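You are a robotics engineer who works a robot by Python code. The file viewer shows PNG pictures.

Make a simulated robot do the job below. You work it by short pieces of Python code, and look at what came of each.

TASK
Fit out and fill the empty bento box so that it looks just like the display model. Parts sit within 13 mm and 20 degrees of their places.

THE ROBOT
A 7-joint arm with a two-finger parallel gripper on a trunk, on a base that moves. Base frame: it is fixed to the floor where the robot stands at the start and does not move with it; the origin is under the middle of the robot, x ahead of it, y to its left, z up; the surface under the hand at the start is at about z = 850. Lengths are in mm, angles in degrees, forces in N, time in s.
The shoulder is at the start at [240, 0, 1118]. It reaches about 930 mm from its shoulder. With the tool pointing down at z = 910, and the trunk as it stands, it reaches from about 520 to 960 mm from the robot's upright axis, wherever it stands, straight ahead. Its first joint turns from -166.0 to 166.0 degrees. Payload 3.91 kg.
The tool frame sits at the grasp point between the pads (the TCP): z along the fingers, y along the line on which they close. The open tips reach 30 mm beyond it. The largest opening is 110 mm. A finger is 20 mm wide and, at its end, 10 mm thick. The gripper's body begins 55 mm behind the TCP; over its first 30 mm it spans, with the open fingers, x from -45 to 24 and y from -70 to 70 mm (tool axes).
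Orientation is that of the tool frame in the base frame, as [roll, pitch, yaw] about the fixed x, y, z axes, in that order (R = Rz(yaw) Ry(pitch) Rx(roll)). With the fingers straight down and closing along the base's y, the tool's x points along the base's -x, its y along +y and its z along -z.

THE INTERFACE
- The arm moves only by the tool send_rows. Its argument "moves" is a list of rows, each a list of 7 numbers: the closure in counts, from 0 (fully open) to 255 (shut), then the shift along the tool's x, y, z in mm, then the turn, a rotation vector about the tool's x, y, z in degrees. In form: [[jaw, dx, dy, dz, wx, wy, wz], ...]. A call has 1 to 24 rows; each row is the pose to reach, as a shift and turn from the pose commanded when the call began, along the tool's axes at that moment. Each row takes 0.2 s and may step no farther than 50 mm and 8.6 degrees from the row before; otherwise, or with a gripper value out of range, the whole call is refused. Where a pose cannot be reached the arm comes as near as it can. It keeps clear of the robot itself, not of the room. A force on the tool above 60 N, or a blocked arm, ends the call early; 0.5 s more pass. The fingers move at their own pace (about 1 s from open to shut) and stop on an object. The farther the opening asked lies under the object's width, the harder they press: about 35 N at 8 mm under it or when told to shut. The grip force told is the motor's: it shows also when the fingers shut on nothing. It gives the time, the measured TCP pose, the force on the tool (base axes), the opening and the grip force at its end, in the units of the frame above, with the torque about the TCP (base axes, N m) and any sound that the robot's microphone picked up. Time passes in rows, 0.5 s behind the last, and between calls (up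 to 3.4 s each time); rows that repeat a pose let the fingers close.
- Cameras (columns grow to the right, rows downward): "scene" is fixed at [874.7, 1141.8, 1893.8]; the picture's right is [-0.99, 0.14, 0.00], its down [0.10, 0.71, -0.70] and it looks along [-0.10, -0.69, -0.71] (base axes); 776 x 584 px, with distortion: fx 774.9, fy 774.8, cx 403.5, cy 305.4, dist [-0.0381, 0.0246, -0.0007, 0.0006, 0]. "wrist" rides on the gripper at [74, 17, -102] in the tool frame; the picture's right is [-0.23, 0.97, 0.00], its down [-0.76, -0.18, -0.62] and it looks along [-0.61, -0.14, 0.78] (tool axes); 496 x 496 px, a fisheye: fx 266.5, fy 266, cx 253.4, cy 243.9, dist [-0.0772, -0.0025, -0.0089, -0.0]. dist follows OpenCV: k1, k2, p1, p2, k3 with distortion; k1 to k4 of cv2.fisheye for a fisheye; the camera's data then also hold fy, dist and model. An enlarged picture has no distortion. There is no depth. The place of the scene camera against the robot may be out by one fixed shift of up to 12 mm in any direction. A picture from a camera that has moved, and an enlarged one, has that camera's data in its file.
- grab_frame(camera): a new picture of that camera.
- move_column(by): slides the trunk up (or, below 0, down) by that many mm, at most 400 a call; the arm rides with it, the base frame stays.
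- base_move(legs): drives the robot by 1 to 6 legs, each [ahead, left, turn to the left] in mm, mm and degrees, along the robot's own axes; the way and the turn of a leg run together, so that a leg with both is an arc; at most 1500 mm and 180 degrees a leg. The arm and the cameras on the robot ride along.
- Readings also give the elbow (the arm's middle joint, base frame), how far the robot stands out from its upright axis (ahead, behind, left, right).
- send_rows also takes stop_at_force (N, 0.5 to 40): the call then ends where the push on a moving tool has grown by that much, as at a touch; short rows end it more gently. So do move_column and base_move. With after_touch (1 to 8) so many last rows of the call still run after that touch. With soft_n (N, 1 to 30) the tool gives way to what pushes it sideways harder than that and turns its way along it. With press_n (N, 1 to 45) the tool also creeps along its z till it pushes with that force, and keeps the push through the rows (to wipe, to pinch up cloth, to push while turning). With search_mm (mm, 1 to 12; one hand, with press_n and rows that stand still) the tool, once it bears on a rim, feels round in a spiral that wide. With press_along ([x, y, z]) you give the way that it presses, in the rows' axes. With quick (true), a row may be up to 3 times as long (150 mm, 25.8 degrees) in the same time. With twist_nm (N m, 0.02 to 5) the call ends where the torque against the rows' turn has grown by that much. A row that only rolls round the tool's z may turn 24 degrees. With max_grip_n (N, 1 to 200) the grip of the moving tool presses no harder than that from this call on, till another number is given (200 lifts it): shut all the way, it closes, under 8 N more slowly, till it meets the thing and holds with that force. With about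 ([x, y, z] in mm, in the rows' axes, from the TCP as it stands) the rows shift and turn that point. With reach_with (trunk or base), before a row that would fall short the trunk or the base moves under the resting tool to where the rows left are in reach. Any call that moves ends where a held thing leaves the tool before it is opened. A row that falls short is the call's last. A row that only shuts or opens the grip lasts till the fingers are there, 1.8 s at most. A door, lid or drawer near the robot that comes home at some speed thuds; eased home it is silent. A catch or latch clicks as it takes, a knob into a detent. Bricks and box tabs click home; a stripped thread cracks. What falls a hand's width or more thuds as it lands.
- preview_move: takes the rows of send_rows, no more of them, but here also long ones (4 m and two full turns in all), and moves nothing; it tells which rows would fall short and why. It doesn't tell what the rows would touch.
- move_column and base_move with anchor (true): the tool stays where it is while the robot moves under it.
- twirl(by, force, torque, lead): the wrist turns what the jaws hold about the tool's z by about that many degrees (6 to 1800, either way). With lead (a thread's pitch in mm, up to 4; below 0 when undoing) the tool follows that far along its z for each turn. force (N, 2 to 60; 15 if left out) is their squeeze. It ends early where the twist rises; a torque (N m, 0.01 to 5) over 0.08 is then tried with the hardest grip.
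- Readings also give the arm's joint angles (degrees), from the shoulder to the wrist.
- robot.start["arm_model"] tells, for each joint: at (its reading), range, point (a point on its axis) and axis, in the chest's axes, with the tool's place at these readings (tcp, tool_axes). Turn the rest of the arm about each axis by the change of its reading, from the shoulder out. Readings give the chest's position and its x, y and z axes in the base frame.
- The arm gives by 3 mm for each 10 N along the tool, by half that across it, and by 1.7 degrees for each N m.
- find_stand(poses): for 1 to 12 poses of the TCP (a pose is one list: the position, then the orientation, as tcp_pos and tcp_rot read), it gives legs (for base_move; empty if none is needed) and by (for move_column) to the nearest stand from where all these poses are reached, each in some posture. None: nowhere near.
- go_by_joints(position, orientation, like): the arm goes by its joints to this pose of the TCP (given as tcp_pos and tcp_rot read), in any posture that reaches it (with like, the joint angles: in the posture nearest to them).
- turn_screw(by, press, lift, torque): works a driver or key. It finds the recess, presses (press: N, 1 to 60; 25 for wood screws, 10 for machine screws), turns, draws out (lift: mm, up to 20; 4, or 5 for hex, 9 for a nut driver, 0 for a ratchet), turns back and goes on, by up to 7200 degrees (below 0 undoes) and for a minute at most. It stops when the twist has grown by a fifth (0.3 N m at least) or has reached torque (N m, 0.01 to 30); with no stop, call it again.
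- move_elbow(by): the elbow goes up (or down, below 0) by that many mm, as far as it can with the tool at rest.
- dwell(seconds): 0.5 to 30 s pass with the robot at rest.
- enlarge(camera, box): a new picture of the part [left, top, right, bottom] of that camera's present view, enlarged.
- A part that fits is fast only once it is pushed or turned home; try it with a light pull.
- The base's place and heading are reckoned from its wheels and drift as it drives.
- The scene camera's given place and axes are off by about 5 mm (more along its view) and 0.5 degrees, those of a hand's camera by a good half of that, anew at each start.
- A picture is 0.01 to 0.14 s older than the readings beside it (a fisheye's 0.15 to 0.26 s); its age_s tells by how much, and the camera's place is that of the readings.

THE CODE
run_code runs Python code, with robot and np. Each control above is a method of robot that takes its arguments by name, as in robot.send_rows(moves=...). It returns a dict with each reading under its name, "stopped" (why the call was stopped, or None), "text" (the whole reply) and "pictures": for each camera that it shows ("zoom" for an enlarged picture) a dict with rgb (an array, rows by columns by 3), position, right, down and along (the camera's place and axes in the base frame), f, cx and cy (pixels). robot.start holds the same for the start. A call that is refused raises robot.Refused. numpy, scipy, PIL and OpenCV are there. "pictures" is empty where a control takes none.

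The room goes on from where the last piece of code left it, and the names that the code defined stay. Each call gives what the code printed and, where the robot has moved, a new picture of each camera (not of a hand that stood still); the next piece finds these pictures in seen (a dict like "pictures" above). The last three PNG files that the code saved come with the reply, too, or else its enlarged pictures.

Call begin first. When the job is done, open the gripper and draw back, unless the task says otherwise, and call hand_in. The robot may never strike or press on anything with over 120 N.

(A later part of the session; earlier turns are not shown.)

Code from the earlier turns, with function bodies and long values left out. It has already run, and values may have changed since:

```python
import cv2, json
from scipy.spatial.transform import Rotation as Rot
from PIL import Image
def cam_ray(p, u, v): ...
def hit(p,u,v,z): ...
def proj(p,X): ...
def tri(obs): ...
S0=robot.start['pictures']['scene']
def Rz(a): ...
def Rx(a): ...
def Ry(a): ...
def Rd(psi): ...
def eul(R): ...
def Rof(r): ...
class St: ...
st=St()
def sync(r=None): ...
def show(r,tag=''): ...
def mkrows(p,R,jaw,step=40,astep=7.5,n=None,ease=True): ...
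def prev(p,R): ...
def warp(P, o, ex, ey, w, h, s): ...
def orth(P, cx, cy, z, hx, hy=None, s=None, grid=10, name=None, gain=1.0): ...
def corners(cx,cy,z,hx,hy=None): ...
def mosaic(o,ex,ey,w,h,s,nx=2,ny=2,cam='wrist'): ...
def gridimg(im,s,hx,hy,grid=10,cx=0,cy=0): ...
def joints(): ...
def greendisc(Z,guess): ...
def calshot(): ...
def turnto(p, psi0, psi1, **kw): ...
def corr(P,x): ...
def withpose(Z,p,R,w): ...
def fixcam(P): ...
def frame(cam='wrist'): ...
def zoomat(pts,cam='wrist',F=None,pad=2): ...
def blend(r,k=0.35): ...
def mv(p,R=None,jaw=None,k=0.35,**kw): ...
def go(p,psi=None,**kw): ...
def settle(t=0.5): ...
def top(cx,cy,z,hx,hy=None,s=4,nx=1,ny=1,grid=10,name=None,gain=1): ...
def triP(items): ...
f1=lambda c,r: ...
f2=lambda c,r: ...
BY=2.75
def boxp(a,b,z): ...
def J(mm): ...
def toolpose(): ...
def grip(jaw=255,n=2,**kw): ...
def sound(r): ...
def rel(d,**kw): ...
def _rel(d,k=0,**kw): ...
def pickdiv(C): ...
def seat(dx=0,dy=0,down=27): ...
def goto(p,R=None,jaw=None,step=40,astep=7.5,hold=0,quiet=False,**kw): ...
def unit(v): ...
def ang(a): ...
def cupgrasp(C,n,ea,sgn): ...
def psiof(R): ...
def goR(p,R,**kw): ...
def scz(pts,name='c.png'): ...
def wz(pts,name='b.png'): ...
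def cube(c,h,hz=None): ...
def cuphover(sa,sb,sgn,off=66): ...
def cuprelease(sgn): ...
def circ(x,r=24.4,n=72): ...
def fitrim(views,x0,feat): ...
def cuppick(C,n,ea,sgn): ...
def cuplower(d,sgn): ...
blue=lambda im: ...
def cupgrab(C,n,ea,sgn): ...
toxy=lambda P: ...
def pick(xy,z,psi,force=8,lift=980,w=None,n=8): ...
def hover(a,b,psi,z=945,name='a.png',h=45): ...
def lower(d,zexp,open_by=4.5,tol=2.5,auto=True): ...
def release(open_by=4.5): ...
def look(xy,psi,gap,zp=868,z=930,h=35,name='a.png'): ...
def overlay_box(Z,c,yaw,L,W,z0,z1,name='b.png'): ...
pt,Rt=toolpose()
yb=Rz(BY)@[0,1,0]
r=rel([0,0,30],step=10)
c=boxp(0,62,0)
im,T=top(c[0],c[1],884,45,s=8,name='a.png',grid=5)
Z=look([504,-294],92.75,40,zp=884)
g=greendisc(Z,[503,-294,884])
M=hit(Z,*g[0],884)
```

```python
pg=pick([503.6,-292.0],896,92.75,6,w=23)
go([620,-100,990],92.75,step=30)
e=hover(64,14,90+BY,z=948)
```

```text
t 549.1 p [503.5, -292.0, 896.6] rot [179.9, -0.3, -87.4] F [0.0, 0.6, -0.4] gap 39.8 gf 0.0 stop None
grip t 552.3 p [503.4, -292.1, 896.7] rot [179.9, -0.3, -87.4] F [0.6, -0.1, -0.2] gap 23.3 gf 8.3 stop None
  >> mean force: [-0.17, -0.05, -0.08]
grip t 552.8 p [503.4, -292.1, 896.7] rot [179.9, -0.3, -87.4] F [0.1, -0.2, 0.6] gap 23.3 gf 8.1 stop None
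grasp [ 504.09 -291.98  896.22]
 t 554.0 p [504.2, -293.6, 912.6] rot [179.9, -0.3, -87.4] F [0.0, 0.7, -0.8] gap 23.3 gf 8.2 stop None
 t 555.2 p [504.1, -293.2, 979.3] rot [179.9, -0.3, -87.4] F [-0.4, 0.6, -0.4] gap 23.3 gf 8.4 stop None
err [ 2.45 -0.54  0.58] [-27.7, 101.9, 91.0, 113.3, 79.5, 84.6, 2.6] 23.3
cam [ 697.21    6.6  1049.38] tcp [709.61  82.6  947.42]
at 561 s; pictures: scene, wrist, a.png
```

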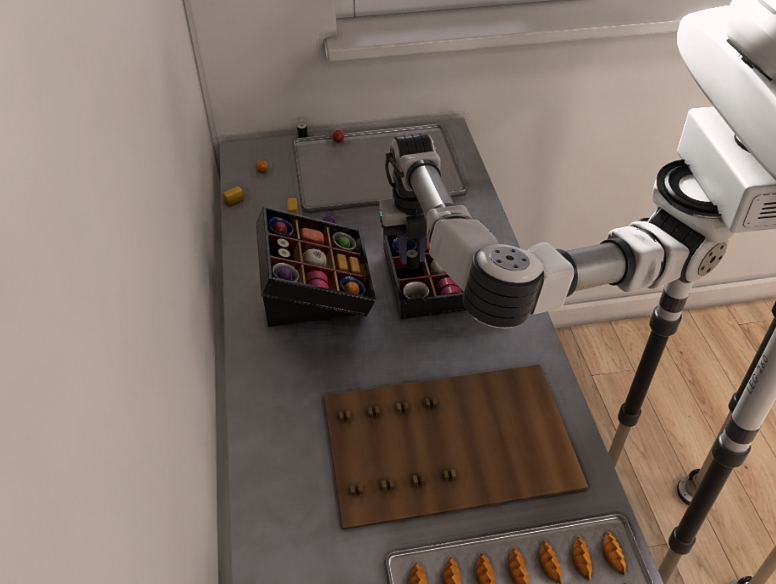

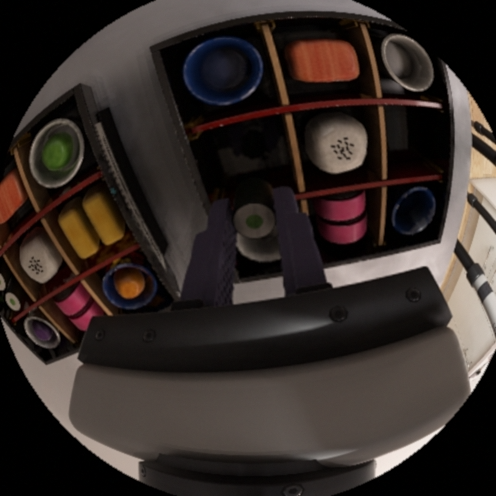

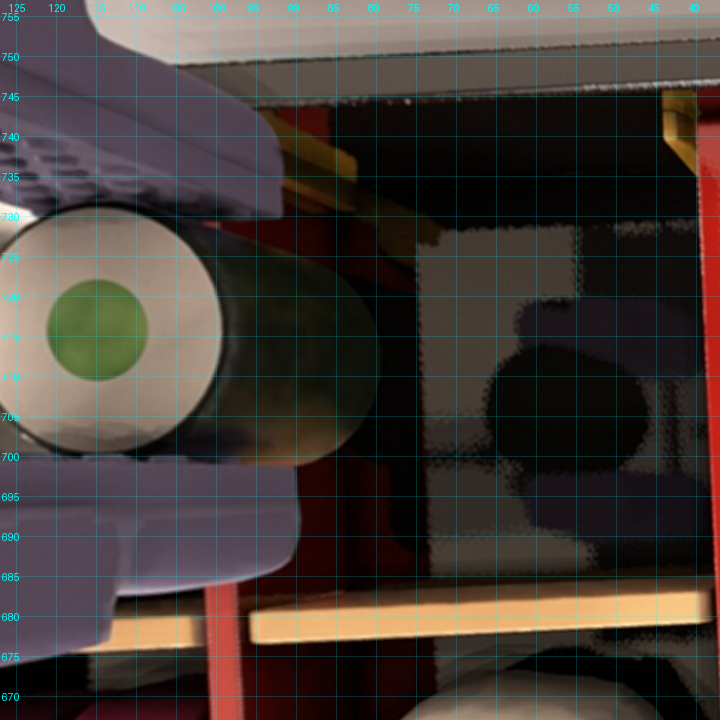

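```python
ok=lower([1.5,0.3],pg[2]+5.3,open_by=5)
if ok:
    go([670,-100,1010],60,jaw=J(50),max_grip_n=200)
    Z=look([608,-392],45,50,zp=866,z=935,h=25)
    wz(cube([608,-392,866],22,15))
```

```text
t 561.4 p [712.2, 83.9, 948.3] rot [180.0, 0.2, -87.3] F [-1.0, -0.4, 0.3] gap 23.3 gf 8.0 stop None
 t 563.6 p [713.5, 82.4, 915.0] rot [-179.9, 0.2, -87.3] F [0.3, 0.5, 0.0] gap 23.3 gf 8.3 stop None
STOP t 566.9 p [712.5, 82.3, 902.2] rot [-179.9, 0.2, -87.3] F [-0.6, -0.8, 0.2] gap 23.3 gf 8.1 stop stopped in row 14: the force on the tool changed by as much as was asked; the commanded pose now lies on the row's line, as far along as the tool got
 t 566.9 p [712.5, 82.3, 902.2] rot [-179.9, 0.2, -87.3] F [-0.6, -0.8, 0.2] gap 23.3 gf 8.1 stop stopped in row 14: the force on the tool changed by as much as was asked; the commanded pose now lies on the row's line, as far along as the tool got
  >> stopped in row 14: the force on the tool changed by as much as was asked; the commanded pose now lies on the row's line, as far along as the tool got
at [712.72  82.67 901.46] expected z 901.5187927365031
grip t 568.6 p [712.6, 82.3, 902.2] rot [-179.9, 0.2, -87.3] F [-0.2, -0.6, -0.3] gap 28.1 gf 0.1 stop None
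  >> mean force: [0.21, 0.05, -0.11]
 t 570.4 p [712.5, 82.4, 927.7] rot [-179.9, 0.2, -87.3] F [-0.6, -0.6, 0.0] gap 28.1 gf 0.1 stop None
 t 571.4 p [713.0, 85.1, 973.8] rot [180.0, 0.2, -87.3] F [0.6, 0.5, -0.1] gap 28.1 gf 0.0 stop None
ERR [10.2 43.7  2.6]
 t 574.7 p [618.2, -348.3, 987.6] rot [179.8, -0.3, -132.6] F [0.0, 0.5, -0.2] gap 50.1 gf 0.0 stop None
  >> out of reach, approached as far as the arm can: row 7 (row 7: the arm is stretched; short by 6.0 mm and 0.0 degrees)
ERR [10.  40.6 38.3]
 t 575.5 p [618.0, -351.4, 973.3] rot [-179.9, -0.1, -132.5] F [0.1, -0.2, 0.0] gap 50.1 gf 0.0 stop None
  >> out of reach, approached as far as the arm can: row 2 (row 2: the arm is stretched; short by 13.0 mm and 0.0 degrees)
cam [ 555.71 -395.21 1075.67] tcp [ 618.21 -350.81  973.44] [60.1, 96.2, 96.7, 10.5, 82.4, 94.8, 62.3] 50.1
at 576 s; pictures: scene, wrist, a.png, b.png
```

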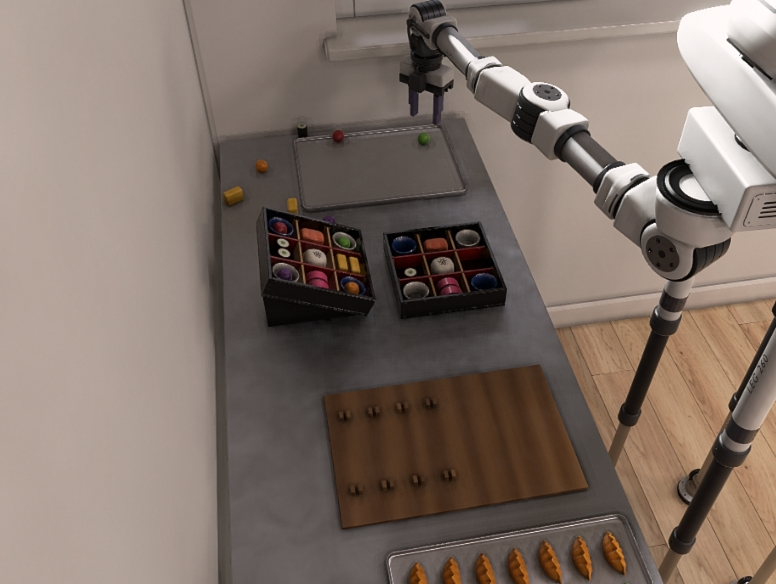

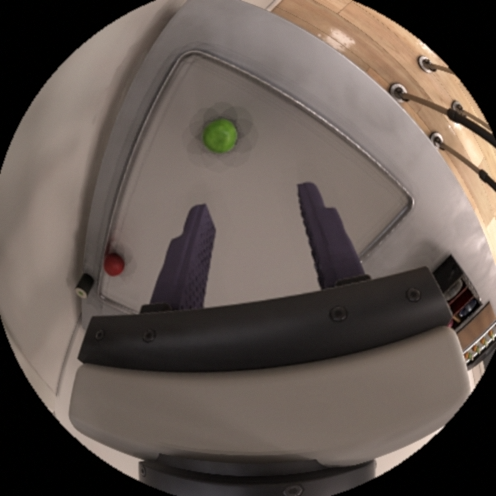

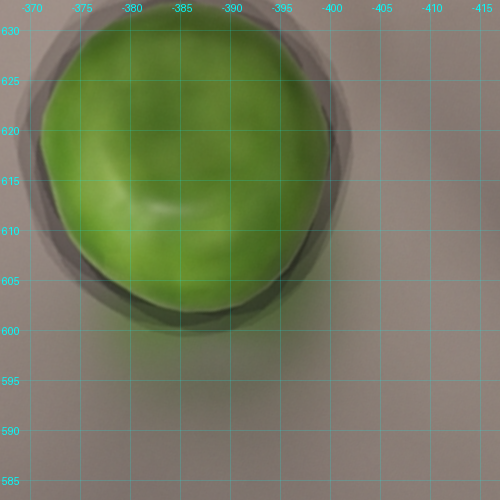

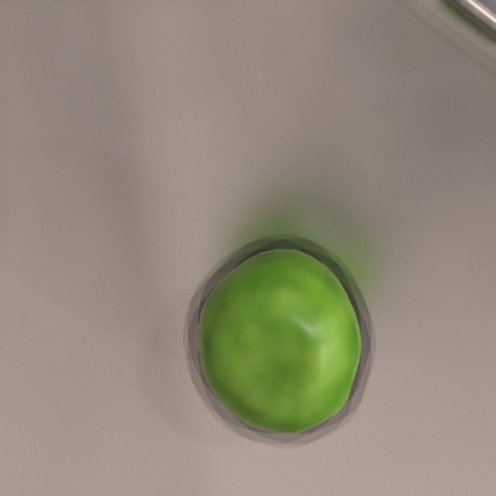

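```python
def goto(p,R=None,jaw=None,step=40,astep=7.5,hold=0,quiet=False,**kw):
    if R is None: R=st.R
    if jaw is not None: st.jaw=int(jaw)
    p=np.array(p,float)
    while True:
        rows=mkrows(p,R,st.jaw,step,astep)
        more=len(rows)+hold>24
        if more: rows=rows[:min(24,len(rows)-1)]
        else: rows=rows+[rows[-1]]*hold
        r=robot.send_rows(moves=rows,**kw); st.last=r
        if r['stopped']:
            sync(r); print('STOP',r['tcp_pos'],r['force'],str(r['stopped'])[:70]); return r
        if 'out of reach' in r['text']:
            sync(r); st.psi=psiof(st.R); sound(r); raise RuntimeError('short')
        l=rows[-1]; st.p=st.p+st.R@np.array(l[1:4]); st.R=st.R@Rot.from_rotvec(l[4:7],degrees=True).as_matrix()
        if not more: break
    e=np.array(r['tcp_pos'])-p
    if not quiet: show(r)
    if np.linalg.norm(e)>4.5: print('ERR',e); show(r); sound(r)
    return r
def _rel(d,k=0,**kw):
    kw.setdefault('quiet',True)
    r=goto(st.p+np.array(d,float),st.R,**kw)
    if not r['stopped']: print('  rel',r['tcp_pos'],r['force'],r['finger_gap']); sound(r)
    return r
sync()
go([610,-280,1010],45); r=settle(); show(r); print(r['joint angles'],r['elbow'])
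go([620,-250,1040],-60); r=settle(); settle(); print(r['joint angles'],r['elbow'])
FW=frame(); 
Zs=robot.enlarge(camera='scene',box=[200,10,490,170])['pictures']['zoom']; Image.fromarray(Zs['rgb']).save('c.png')
for n,uv in dict(cornerfar=(219,140),cornernear=(465,117),backedge=(224,340),frontedge=(548,305)).items(): print(n,hit(S0,*uv,850))
for n,uv in dict(base1=(560,324),base2=(690,308)).items(): print(n,hit(S0,*uv,0))
```

```text
t 577.9 p [609.8, -278.0, 1009.9] rot [180.0, 0.0, -135.2] F [0.1, -0.3, -1.1] gap 50.1 gf 0.2 stop None
[33.1, 102.7, 93.1, 59.6, 77.3, 93.7, 42.5] [591.1, 83.3, 1184.4]
[28.3, 102.6, 86.4, 64.4, 80.1, 98.7, 146.7] [608.9, 106.2, 1189.0]
cornerfar [1088.34 -478.56  850.  ]
cornernear [ 486.51 -493.05  850.  ]
backedge [1063.83  172.27  850.  ]
frontedge [459.87 169.24 850.  ]
base1 [ 106.33 -530.66    0.  ]
base2 [-356.34 -539.44    0.  ]
at 582 s; pictures: scene, wrist, c.png
```

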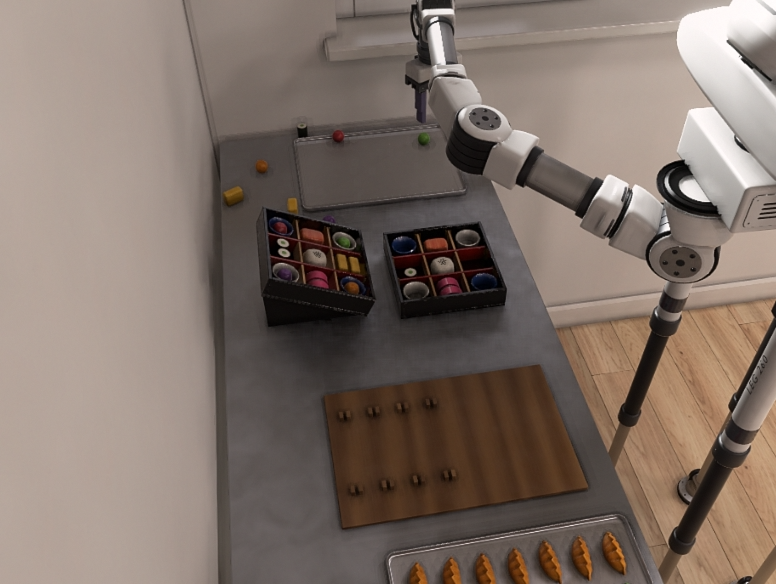

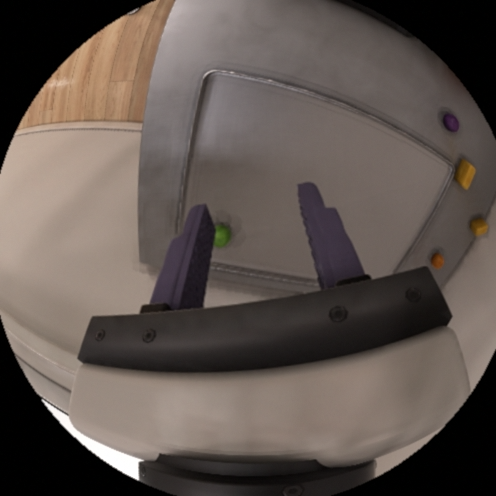

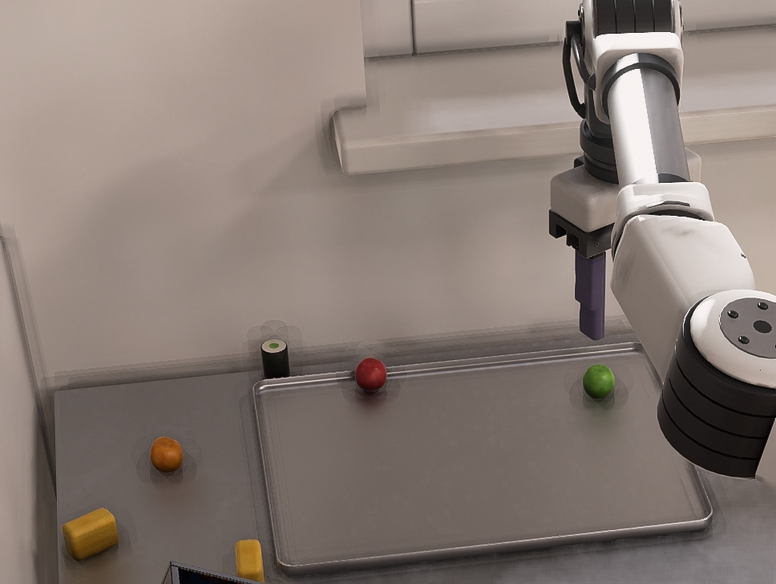

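```python
def hity(p,u,v,y):
    o,d=cam_ray(p,u,v); return o+d*(y-o[1])/d[1]
for y in(-485,-495): print('sill at wall',hity(Zs,334,112,y),hity(Zs,365,106,y))
for y in(-440,-450,-460): print('sill front',hity(Zs,338,143,y),hity(Zs,345,174,y))
go([650,0,1040],20); go([680,250,1040],45)
r=robot.base_move(legs=[[-5,-390,0]]); st.last=r; print(r['text']); sync()
```

```text
sill at wall [ 818.34 -485.   1084.81] [ 792.36 -485.   1088.23]
sill at wall [ 817.99 -495.   1079.84] [ 791.85 -495.   1083.28]
sill front [ 818.59 -440.   1080.36] [ 814.79 -440.   1052.71]
sill front [ 818.24 -450.   1075.22] [ 814.42 -450.   1047.4 ]
sill front [ 817.88 -460.   1070.07] [ 814.04 -460.   1042.08]
clock: 589.9
tcp_pos: [676.1, -147.0, 1040.6]
tcp_rot: [179.9, 0.4, -135.3]
force: [0.3, -0.2, 0.1]
torque: [0.0, -0.02, -0.03]
finger_gap: 50.1
grip_force: 0.0
joint angles: [-57.2, 104.0, 73.9, 125.3, 69.4, 94.8, 64.6]
elbow: [524.7, 178.8, 1202.3]
trunk travel left (down, up): [-622.0, 60.0]
robot x, y, heading: [68.9, -92.2, 0.2]
stands out: [661.0, 340.0, 340.0, 340.0]
chest position: [210.3, -95.1, 1107.7]
chest axes: [[1.0, 0.0031, -0.0001], [-0.0031, 1.0, 0.0009], [0.0001, -0.0009, 1.0]]
at 590 s; pictures: scene, wrist
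```

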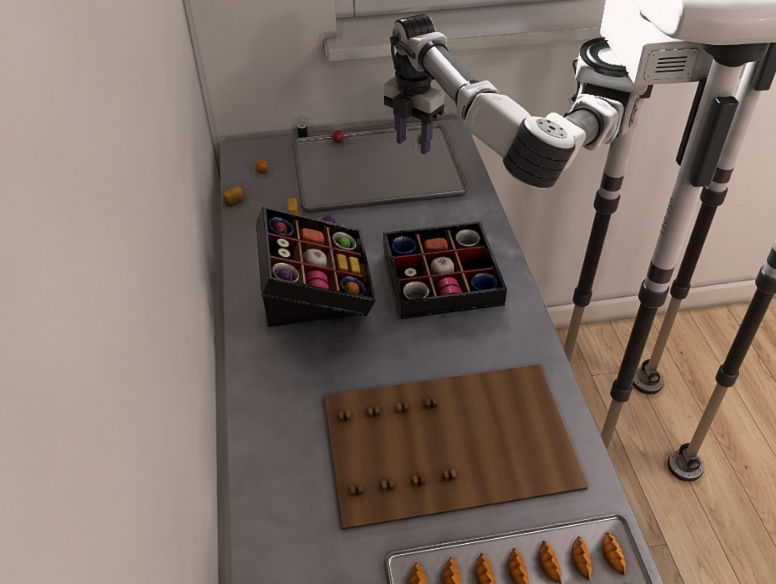

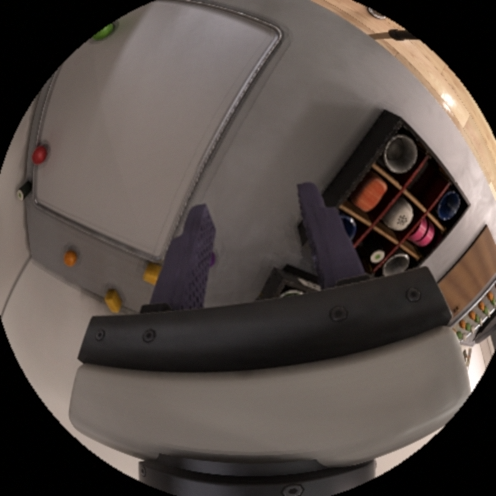

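```python
go([700,60,1020],45,jaw=0); go([670,130,1020],90); r=settle(); settle(); print(r['joint angles'],r['elbow'])
im,T=top(648,66,886,112,s=4,nx=2,ny=2,name='a.png',gain=1.2); print(T[0]['position'])
```

```text
[-91.7, 101.9, 79.2, 116.3, 74.4, 94.4, 64.0] [335.4, 261.2, 1186.5]
[ 654.24   56.01 1121.51]
at 595 s; pictures: scene, wrist, a.png
```

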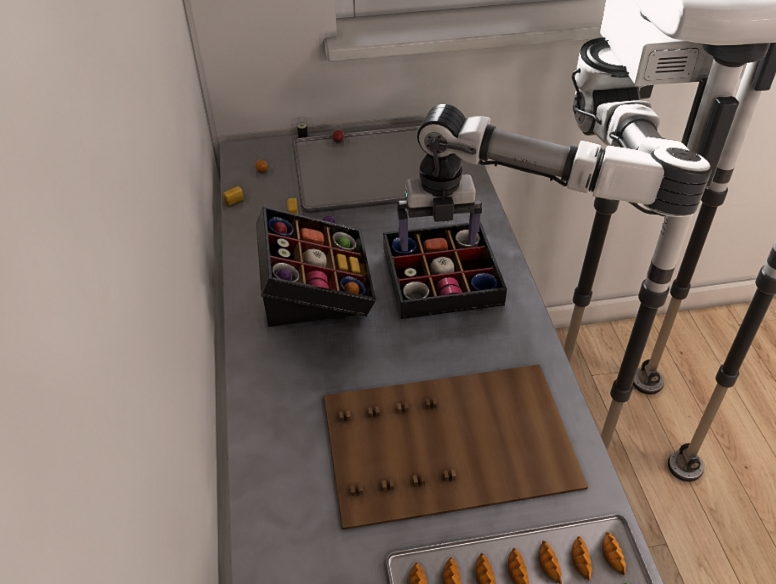

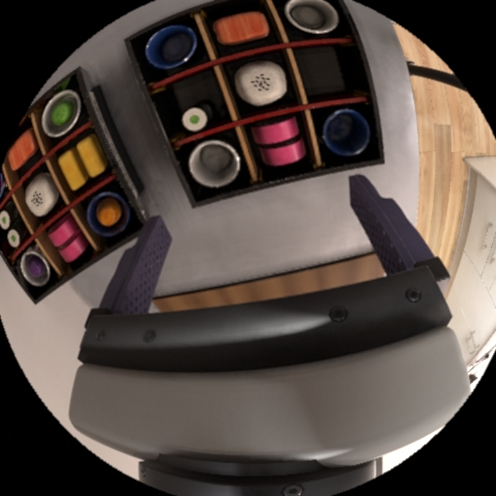

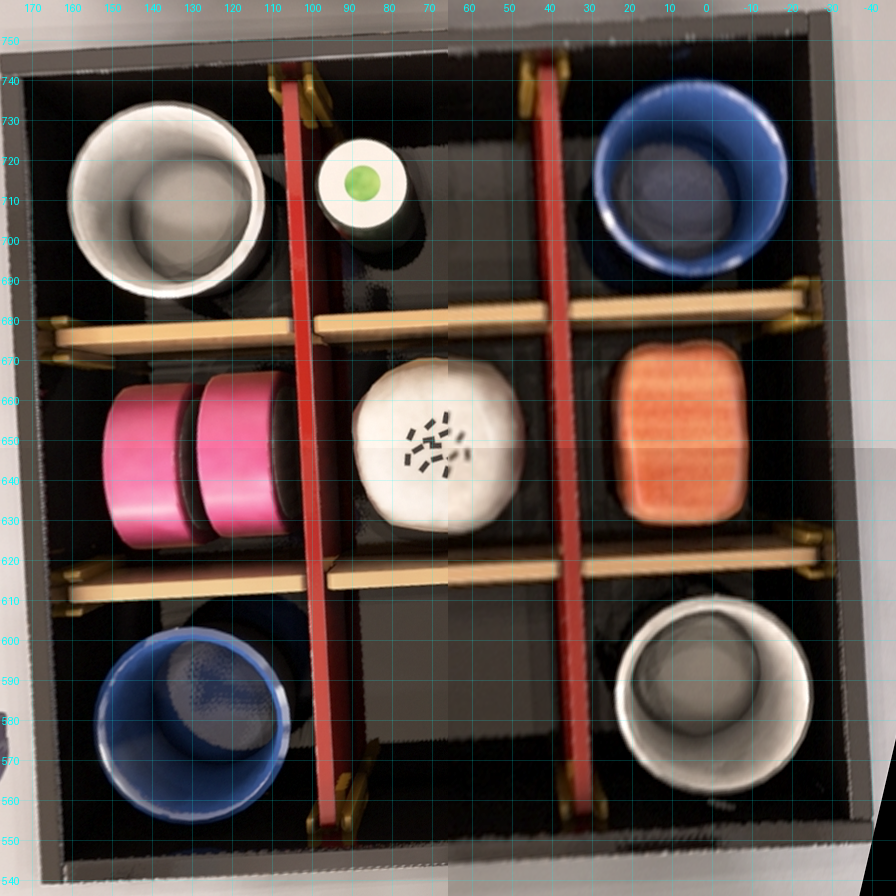

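```python
BC=np.array([648.4,68.8]); BY=2.85
CUP=dict(purple=np.array([710.3,136.5]),red=np.array([715.8,5.3]),orange=np.array([579,129.8]),green=np.array([586.8,-0.5]))
go([720,-100,1040],20)
go([930,-230,1020],0); r=settle(); settle(); print(r['joint angles'],r['elbow'])
im,T=top(965,-235,870,130,140,s=3,nx=2,ny=2,name='a.png'); print(T[0]['position'])
go([860,-340,1020],-60); r=settle(); settle(); print(r['joint angles'],r['elbow'])
im,T=top(895,-400,870,130,110,s=3,nx=2,ny=2,name='b.png'); print(T[0]['position'])
```

```text
[-20.5, 100.1, 86.6, 64.9, 82.3, 97.4, 134.8] [653.5, -2.3, 1171.1]
[ 855.86 -212.21 1120.39]
  >> out of reach, approached as far as the arm can: row 9 (row 9: joint 7 at its end (1 is at the shoulder); short by 15.0 mm and 7.0 degrees)
Traceback (most recent call last):
  File "code83", line 7, in <module>
    go([860,-340,1020],-60); r=settle(); settle(); print(r['joint angles'],r['elbow'])
    ~~^^^^^^^^^^^^^^^^^^^^^
  File "code12", line 33, in go
    r=mv(p0+(np.array(p,float)-p0)*k/n,Rd(st.psi),**kw)
  File "code12", line 23, in mv
    r=goto(p,R,jaw,**kw)
  File "code80", line 15, in goto
    sync(r); st.psi=psiof(st.R); sound(r); raise RuntimeError('short')
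                                           ^^^^^^^^^^^^^^^^^^^^^^^^^^^
RuntimeError: short
at 602 s; pictures: scene, wrist, a.png
```

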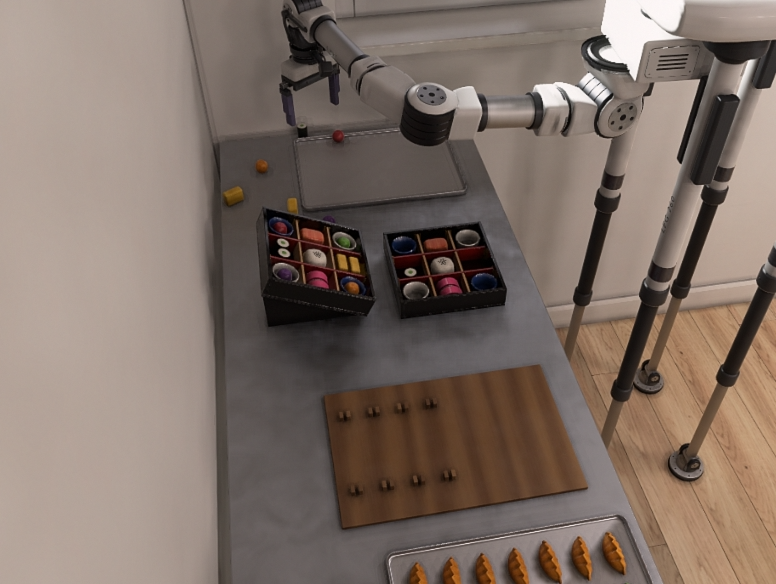

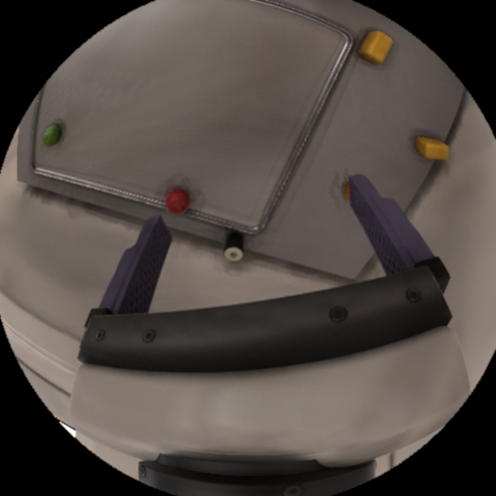

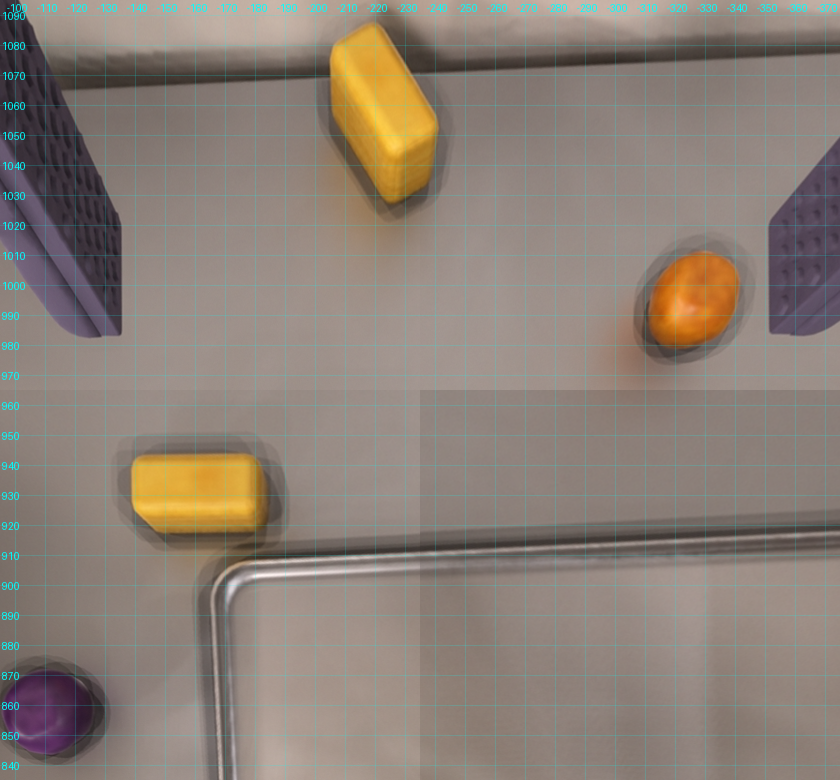

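```python
r=settle(); settle(); show(r); print(r['joint angles'],r['elbow'],st.psi)
im,T=top(855,-445,868,70,55,s=6,nx=1,ny=1,name='b.png'); print(T[0]['position'])
Z=zoomat(cube([893,-455,875],25,20)); g=greendisc(Z,[893,-455,884]); MK1=(Z,g[0]); print(hit(Z,*g[0],884)); Image.fromarray(Z['rgb']).save('c.png')
im,T=top(990,-200,878,105,65,s=4,nx=1,ny=2,name='a.png'); print(T[0]['position'])
```

```text
t 602.9 p [868.7, -328.0, 1020.3] rot [179.9, -0.2, 126.7] F [0.9, -0.1, 0.3] gap 110.0 gf 0.0 stop None
[-13.9, 94.7, 78.7, 74.2, 88.4, 102.4, 172.6] [665.9, -40.9, 1147.7] -53.300349065495965
[ 836.94 -259.18 1122.08]
[ 898.91 -457.29  884.  ]
[ 836.94 -259.18 1122.08]
at 603 s; pictures: scene, wrist, b.png, c.png, a.png
```

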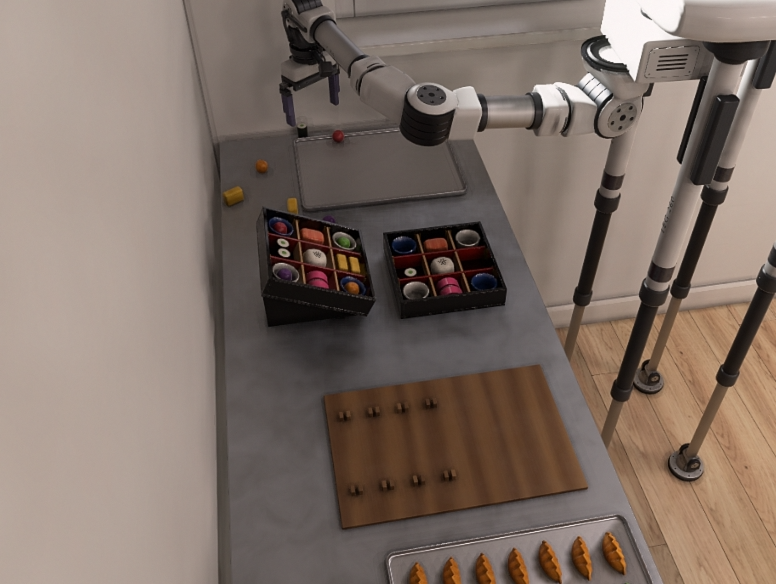

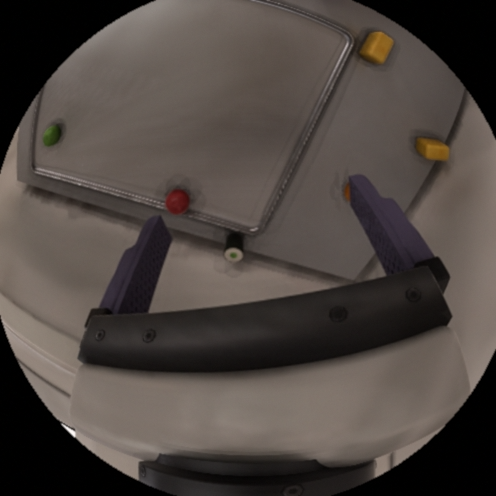

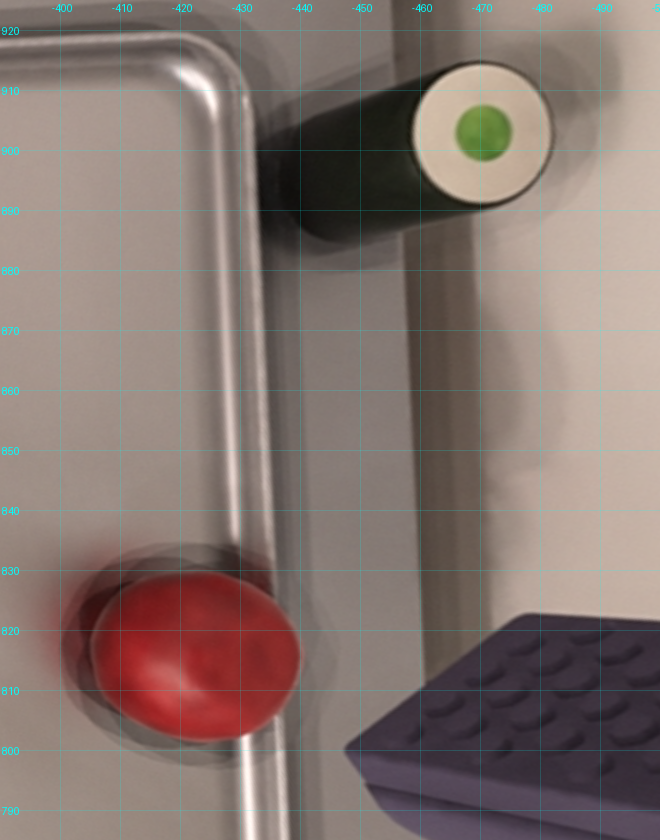

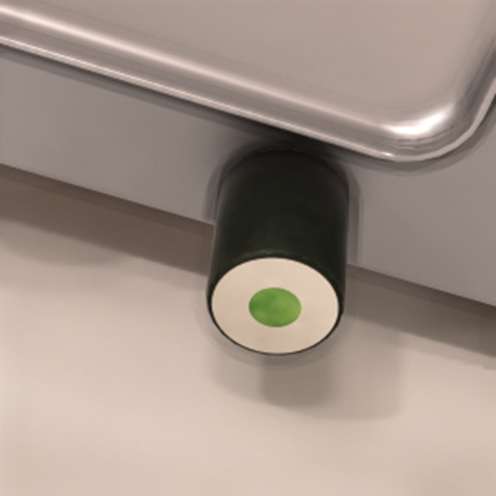

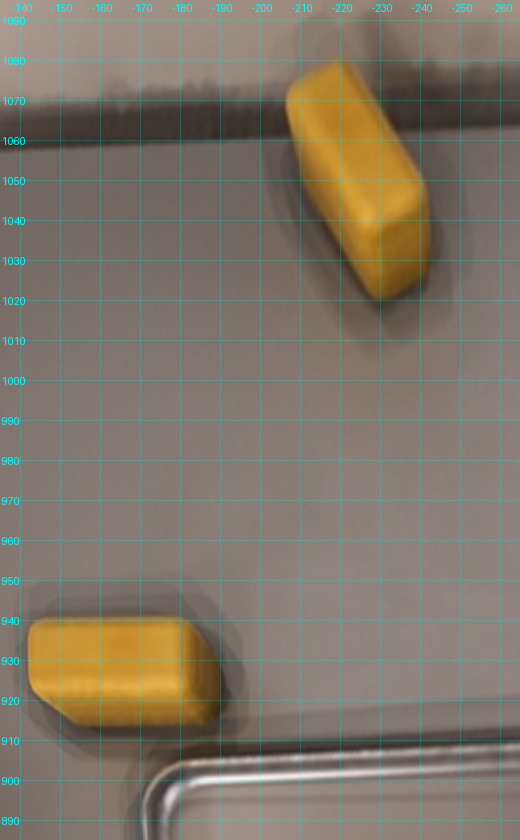

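```python
go([840,-200,1020],30,jaw=J(44))
Z=look([857,-108],90,44,zp=864,z=935,h=25)
wz(cube([857,-108,864],22,15))
Zs=zoomat(cube([990,-335,864],22,18),cam='scene'); Image.fromarray(Zs['rgb']).save('c.png')
```

```text
cam [ 841.43 -183.28 1035.9 ] tcp [ 857.22 -107.92  933.92] [-44.7, 93.5, 89.3, 92.8, 86.6, 90.7, 42.0] 44.1
at 610 s; pictures: scene, wrist, a.png, b.png, c.png
```

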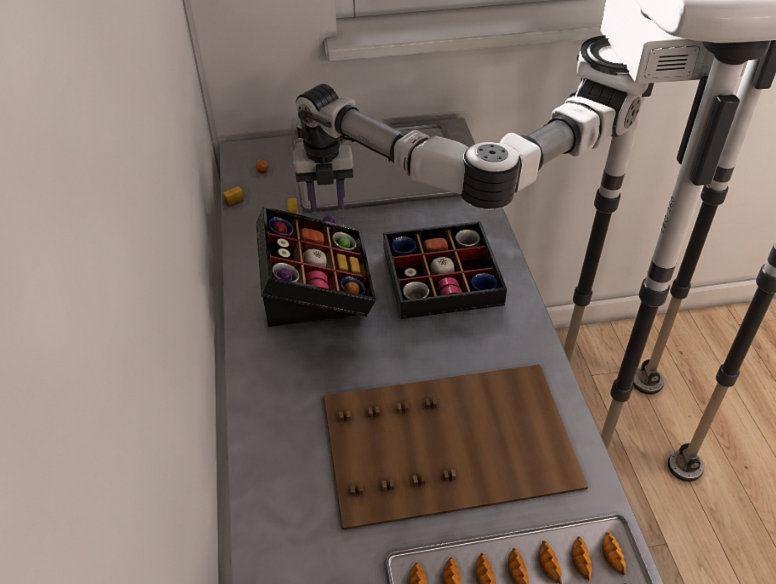

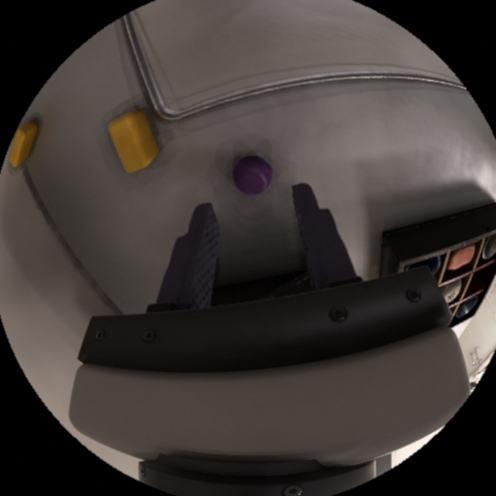

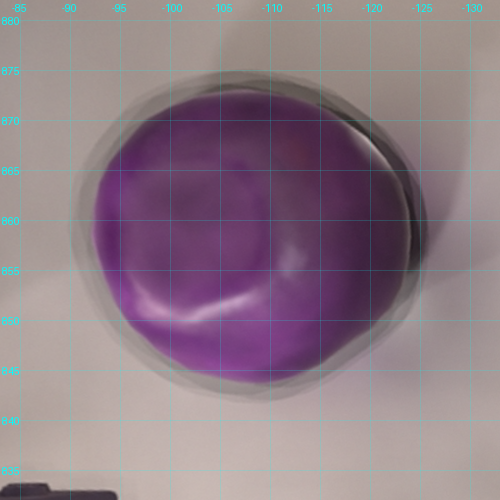

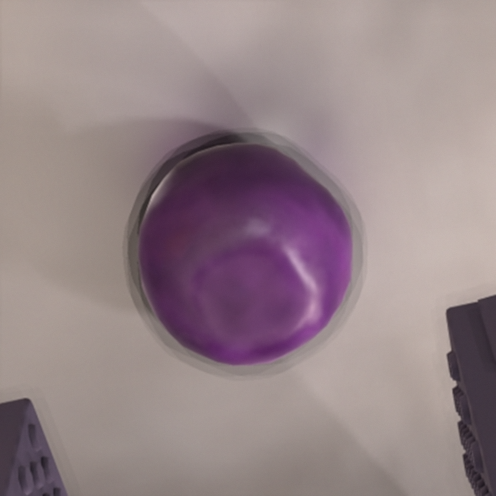

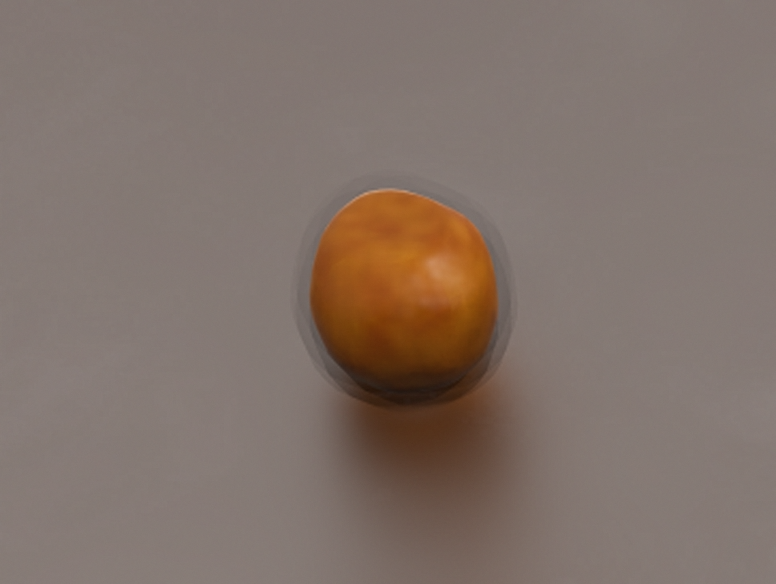

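```python
pg=pick([857.8,-108.4],893.3,90,5,w=28.5,lift=985)
go([730,-80,990],90,step=30)
def cuphoverball(name,psi):
    c=CUP[name]
    go([c[0],c[1],985],psi,step=30,astep=6.5)
    go([c[0],c[1],945],psi,step=15); r=settle(); pt,Rt=toolpose(); print('tcp',pt,r['joint angles'],r['finger_gap'])
    im,T=top(c[0],c[1],885,45,s=8,name='a.png',grid=5); print('cam',T[0]['position'])
    return pt
pt=cuphoverball('purple',90+BY)
```

```text
t 612.3 p [859.0, -108.5, 893.7] rot [180.0, 0.2, -90.1] F [1.0, 0.5, 0.5] gap 44.1 gf 0.1 stop None
grip t 615.5 p [859.1, -108.5, 893.8] rot [180.0, 0.2, -90.1] F [-0.1, 0.6, -0.2] gap 27.1 gf 4.2 stop None
  >> mean force: [0.03, 0.05, -0.09]
grip t 616.0 p [859.1, -108.5, 893.7] rot [180.0, 0.2, -90.1] F [-0.5, 0.5, -0.5] gap 27.1 gf 4.0 stop None
grasp [ 859.14 -108.06  893.23]
  rel [857.5, -108.8, 908.2] [0.2, -0.7, 0.0] 27.1
 t 618.6 p [858.3, -108.9, 985.7] rot [180.0, 0.2, -90.1] F [-1.0, 0.7, -0.3] gap 27.1 gf 3.6 stop None
tcp [710.57 135.54 944.83] [-85.5, 91.7, 84.6, 111.6, 86.2, 94.1, 60.9] 27.1
cam [ 698.33   60.33 1047.4 ]
at 624 s; pictures: scene, wrist, a.png
```

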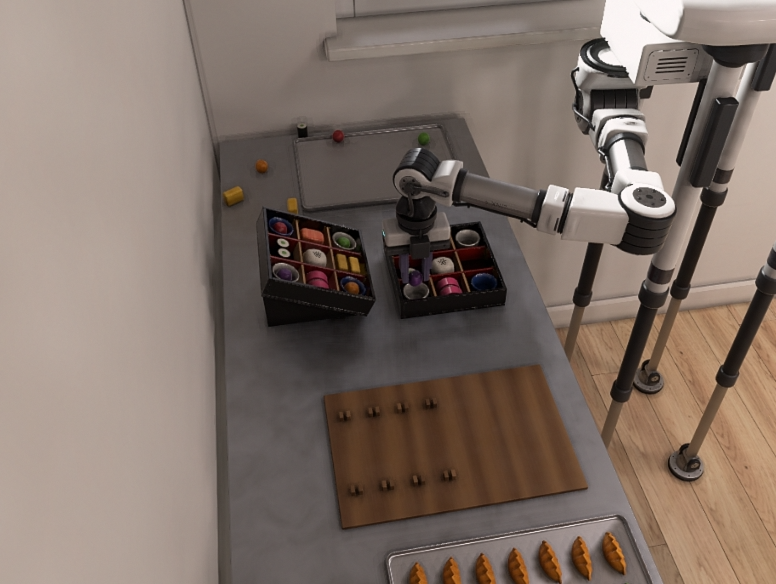

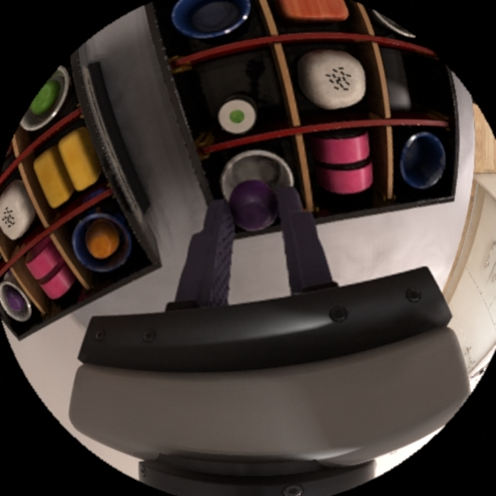

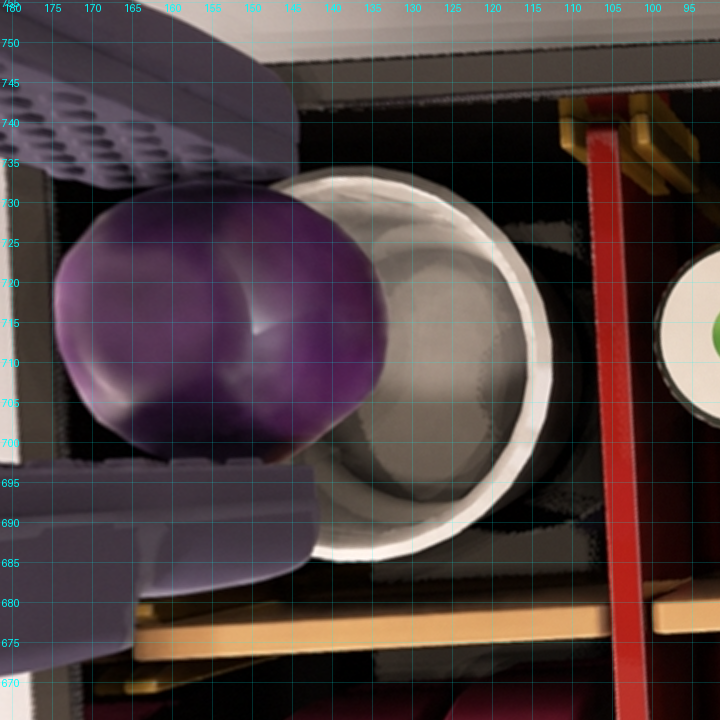

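```python
def ballin(d):
    r=rel([d[0],d[1],0],step=2)
    r=rel([0,0,923-st.p[2]],step=4,stop_at_force=2.5); assert not r['stopped']
    r=rel([0,0,-13],step=1.0,stop_at_force=2); settle(); pt,Rt=toolpose(); print('touch',pt)
    assert pt[2]<918.5
    r=rel([0,0,1.5],step=1,hold=1)
    r=grip(J(st.last['finger_gap']+5),4); sound(r)
    r=rel([0,0,25],step=8); r=rel([0,0,45],step=25)
ballin([-0.8,1.2])
go([720,170,990],90,jaw=J(70),max_grip_n=200); settle(); settle()
c=CUP['purple']; im,T=top(c[0],c[1],885,35,s=10,name='a.png',grid=5); print(T[0]['position'])
```

```text
rel [710.5, 136.8, 945.3] [0.0, 0.3, -1.0] 27.1
  rel [710.2, 136.7, 923.1] [0.5, 0.0, 0.5] 27.1
STOP [710.5, 137.2, 914.1] [-0.1, -0.2, -1.2] stopped in row 11: the force on the tool changed by as much as was ask
touch [710.53 137.78 913.98]
  rel [708.8, 138.6, 916.1] [-0.3, 0.1, 0.8] 27.1
grip t 631.7 p [709.1, 138.7, 916.1] rot [179.7, -0.1, -87.1] F [-0.2, -1.0, 0.5] gap 32.0 gf 0.1 stop None
  >> mean force: [-0.04, -0.08, -0.08]
  rel [710.3, 137.6, 942.4] [-0.7, 0.4, 0.6] 32.0
  rel [708.4, 135.9, 987.5] [-0.3, 0.3, 0.2] 32.0
[ 703.62   93.7  1092.59]
at 636 s; pictures: scene, wrist, a.png
```

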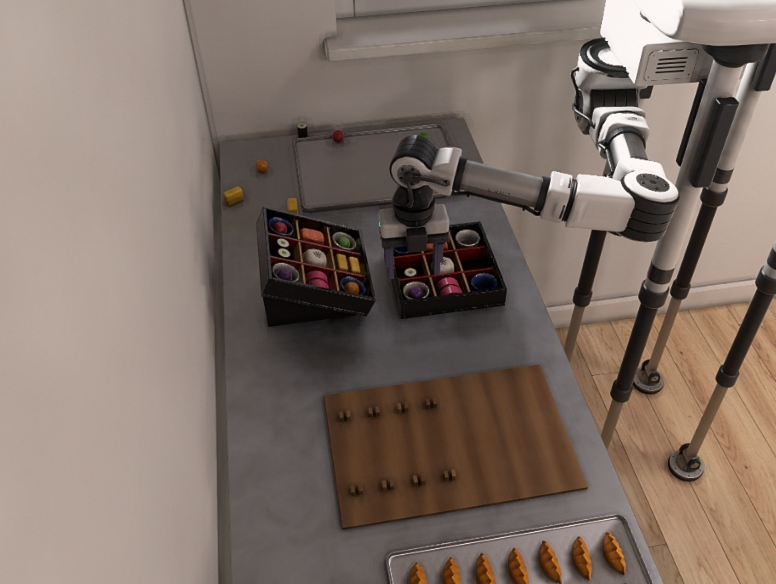

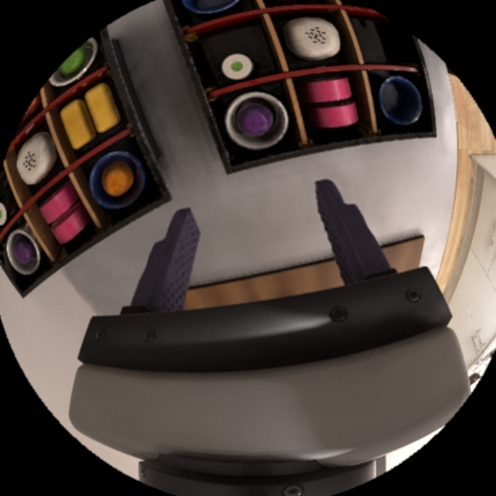

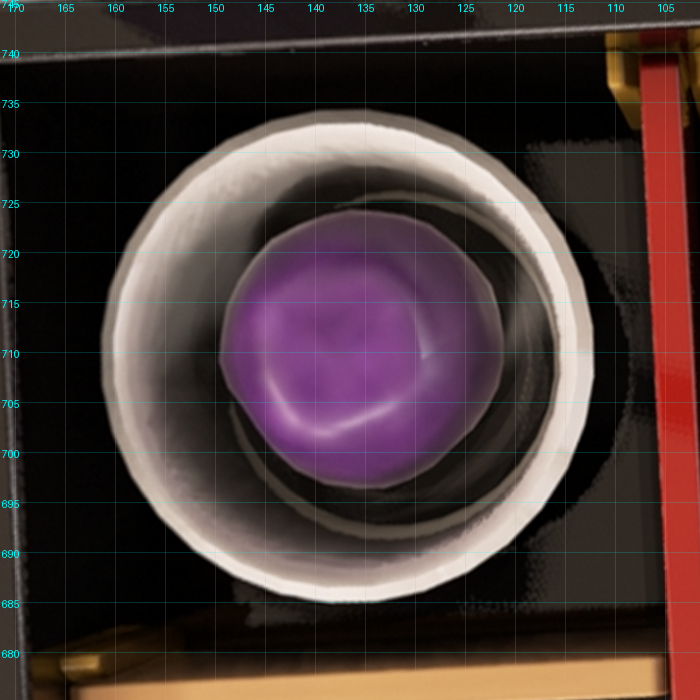

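```python
def RL(psi,lean): return Rd(psi)@Ry(-lean)
def blob(Z,guess,test,rad=22):
    im=Z['rgb'].astype(float); m=test(im).astype(np.uint8)
    m=cv2.morphologyEx(m,cv2.MORPH_CLOSE,np.ones((7,7),np.uint8)); m=cv2.morphologyEx(m,cv2.MORPH_OPEN,np.ones((7,7),np.uint8))
    cs,_=cv2.findContours(m,cv2.RETR_EXTERNAL,cv2.CHAIN_APPROX_NONE); uv=proj(Z,guess)[0]
    cs=[c for c in cs if cv2.contourArea(c)>500]
    c=min(cs,key=lambda c:np.linalg.norm(c[:,0].mean(0)-uv)); hull=cv2.convexHull(c)
    D=np.array([cam_ray(Z,*q)[1] for q in c[::4,0].astype(float)])
    a=np.linalg.lstsq(D,np.ones(len(D)),rcond=None)[0]; half=np.arccos(1/np.linalg.norm(a)); a=unit(a)
    out=Z['rgb'].copy(); cv2.polylines(out,[c],True,(255,255,255),1); Image.fromarray(out).save('b.png')
    o=Z['position']; X=o+a*(guess[2]-o[2])/a[2]
    print('blob',X,'radius',np.linalg.norm(X-o)*np.sin(half)); return X
go([700,-100,1000],30,jaw=J(44)); go([660,-280,960],-20)
r=mv([660,-280,892],step=12,stop_at_force=2,k=0)
r=mv([660,-280,876],step=1,stop_at_force=2,k=0); settle(); pt,Rt=toolpose(); print('tray touch',pt)
TRAY=850+pt[2]-880.3
r=rel([0,0,70],step=20)
G=np.array([617,-381,TRAY+13.5]); Rg=RL(-65,15)
goR([640,-300,960],Rg,step=20,astep=6)
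goR(G-(28.5+42)*Rg[:,2],Rg,step=15); r=settle(); show(r); print(r['joint angles'],r['elbow'])
Z=zoomat(cube(G,24,15)); G=blob(Z,G,lambda im:(im[...,1]-im[...,2]>45)&(im[...,1]>im[...,0]+8))
scz(cube([617,-400,1000],110,130));
```

```text
STOP [661.4, -280.0, 883.4] [0.4, 0.6, -0.2] stopped in row 10: the force on the tool changed by as much as was ask
tray touch [ 661.53 -279.36  883.72]
  rel [659.3, -281.1, 955.2] [-0.4, 0.3, -0.7] 44.3
 t 651.1 p [609.9, -365.1, 934.7] rot [179.8, 15.0, 115.1] F [0.5, -0.1, -0.2] gap 44.3 gf 0.0 stop None
[-26.5, 90.2, 83.7, 132.0, 95.6, 83.4, 139.4] [647.4, 36.3, 1105.0]
blob [ 615.55 -381.47  866.92] radius 15.469579743835052
at 651 s; pictures: scene, wrist, b.png, c.png
```

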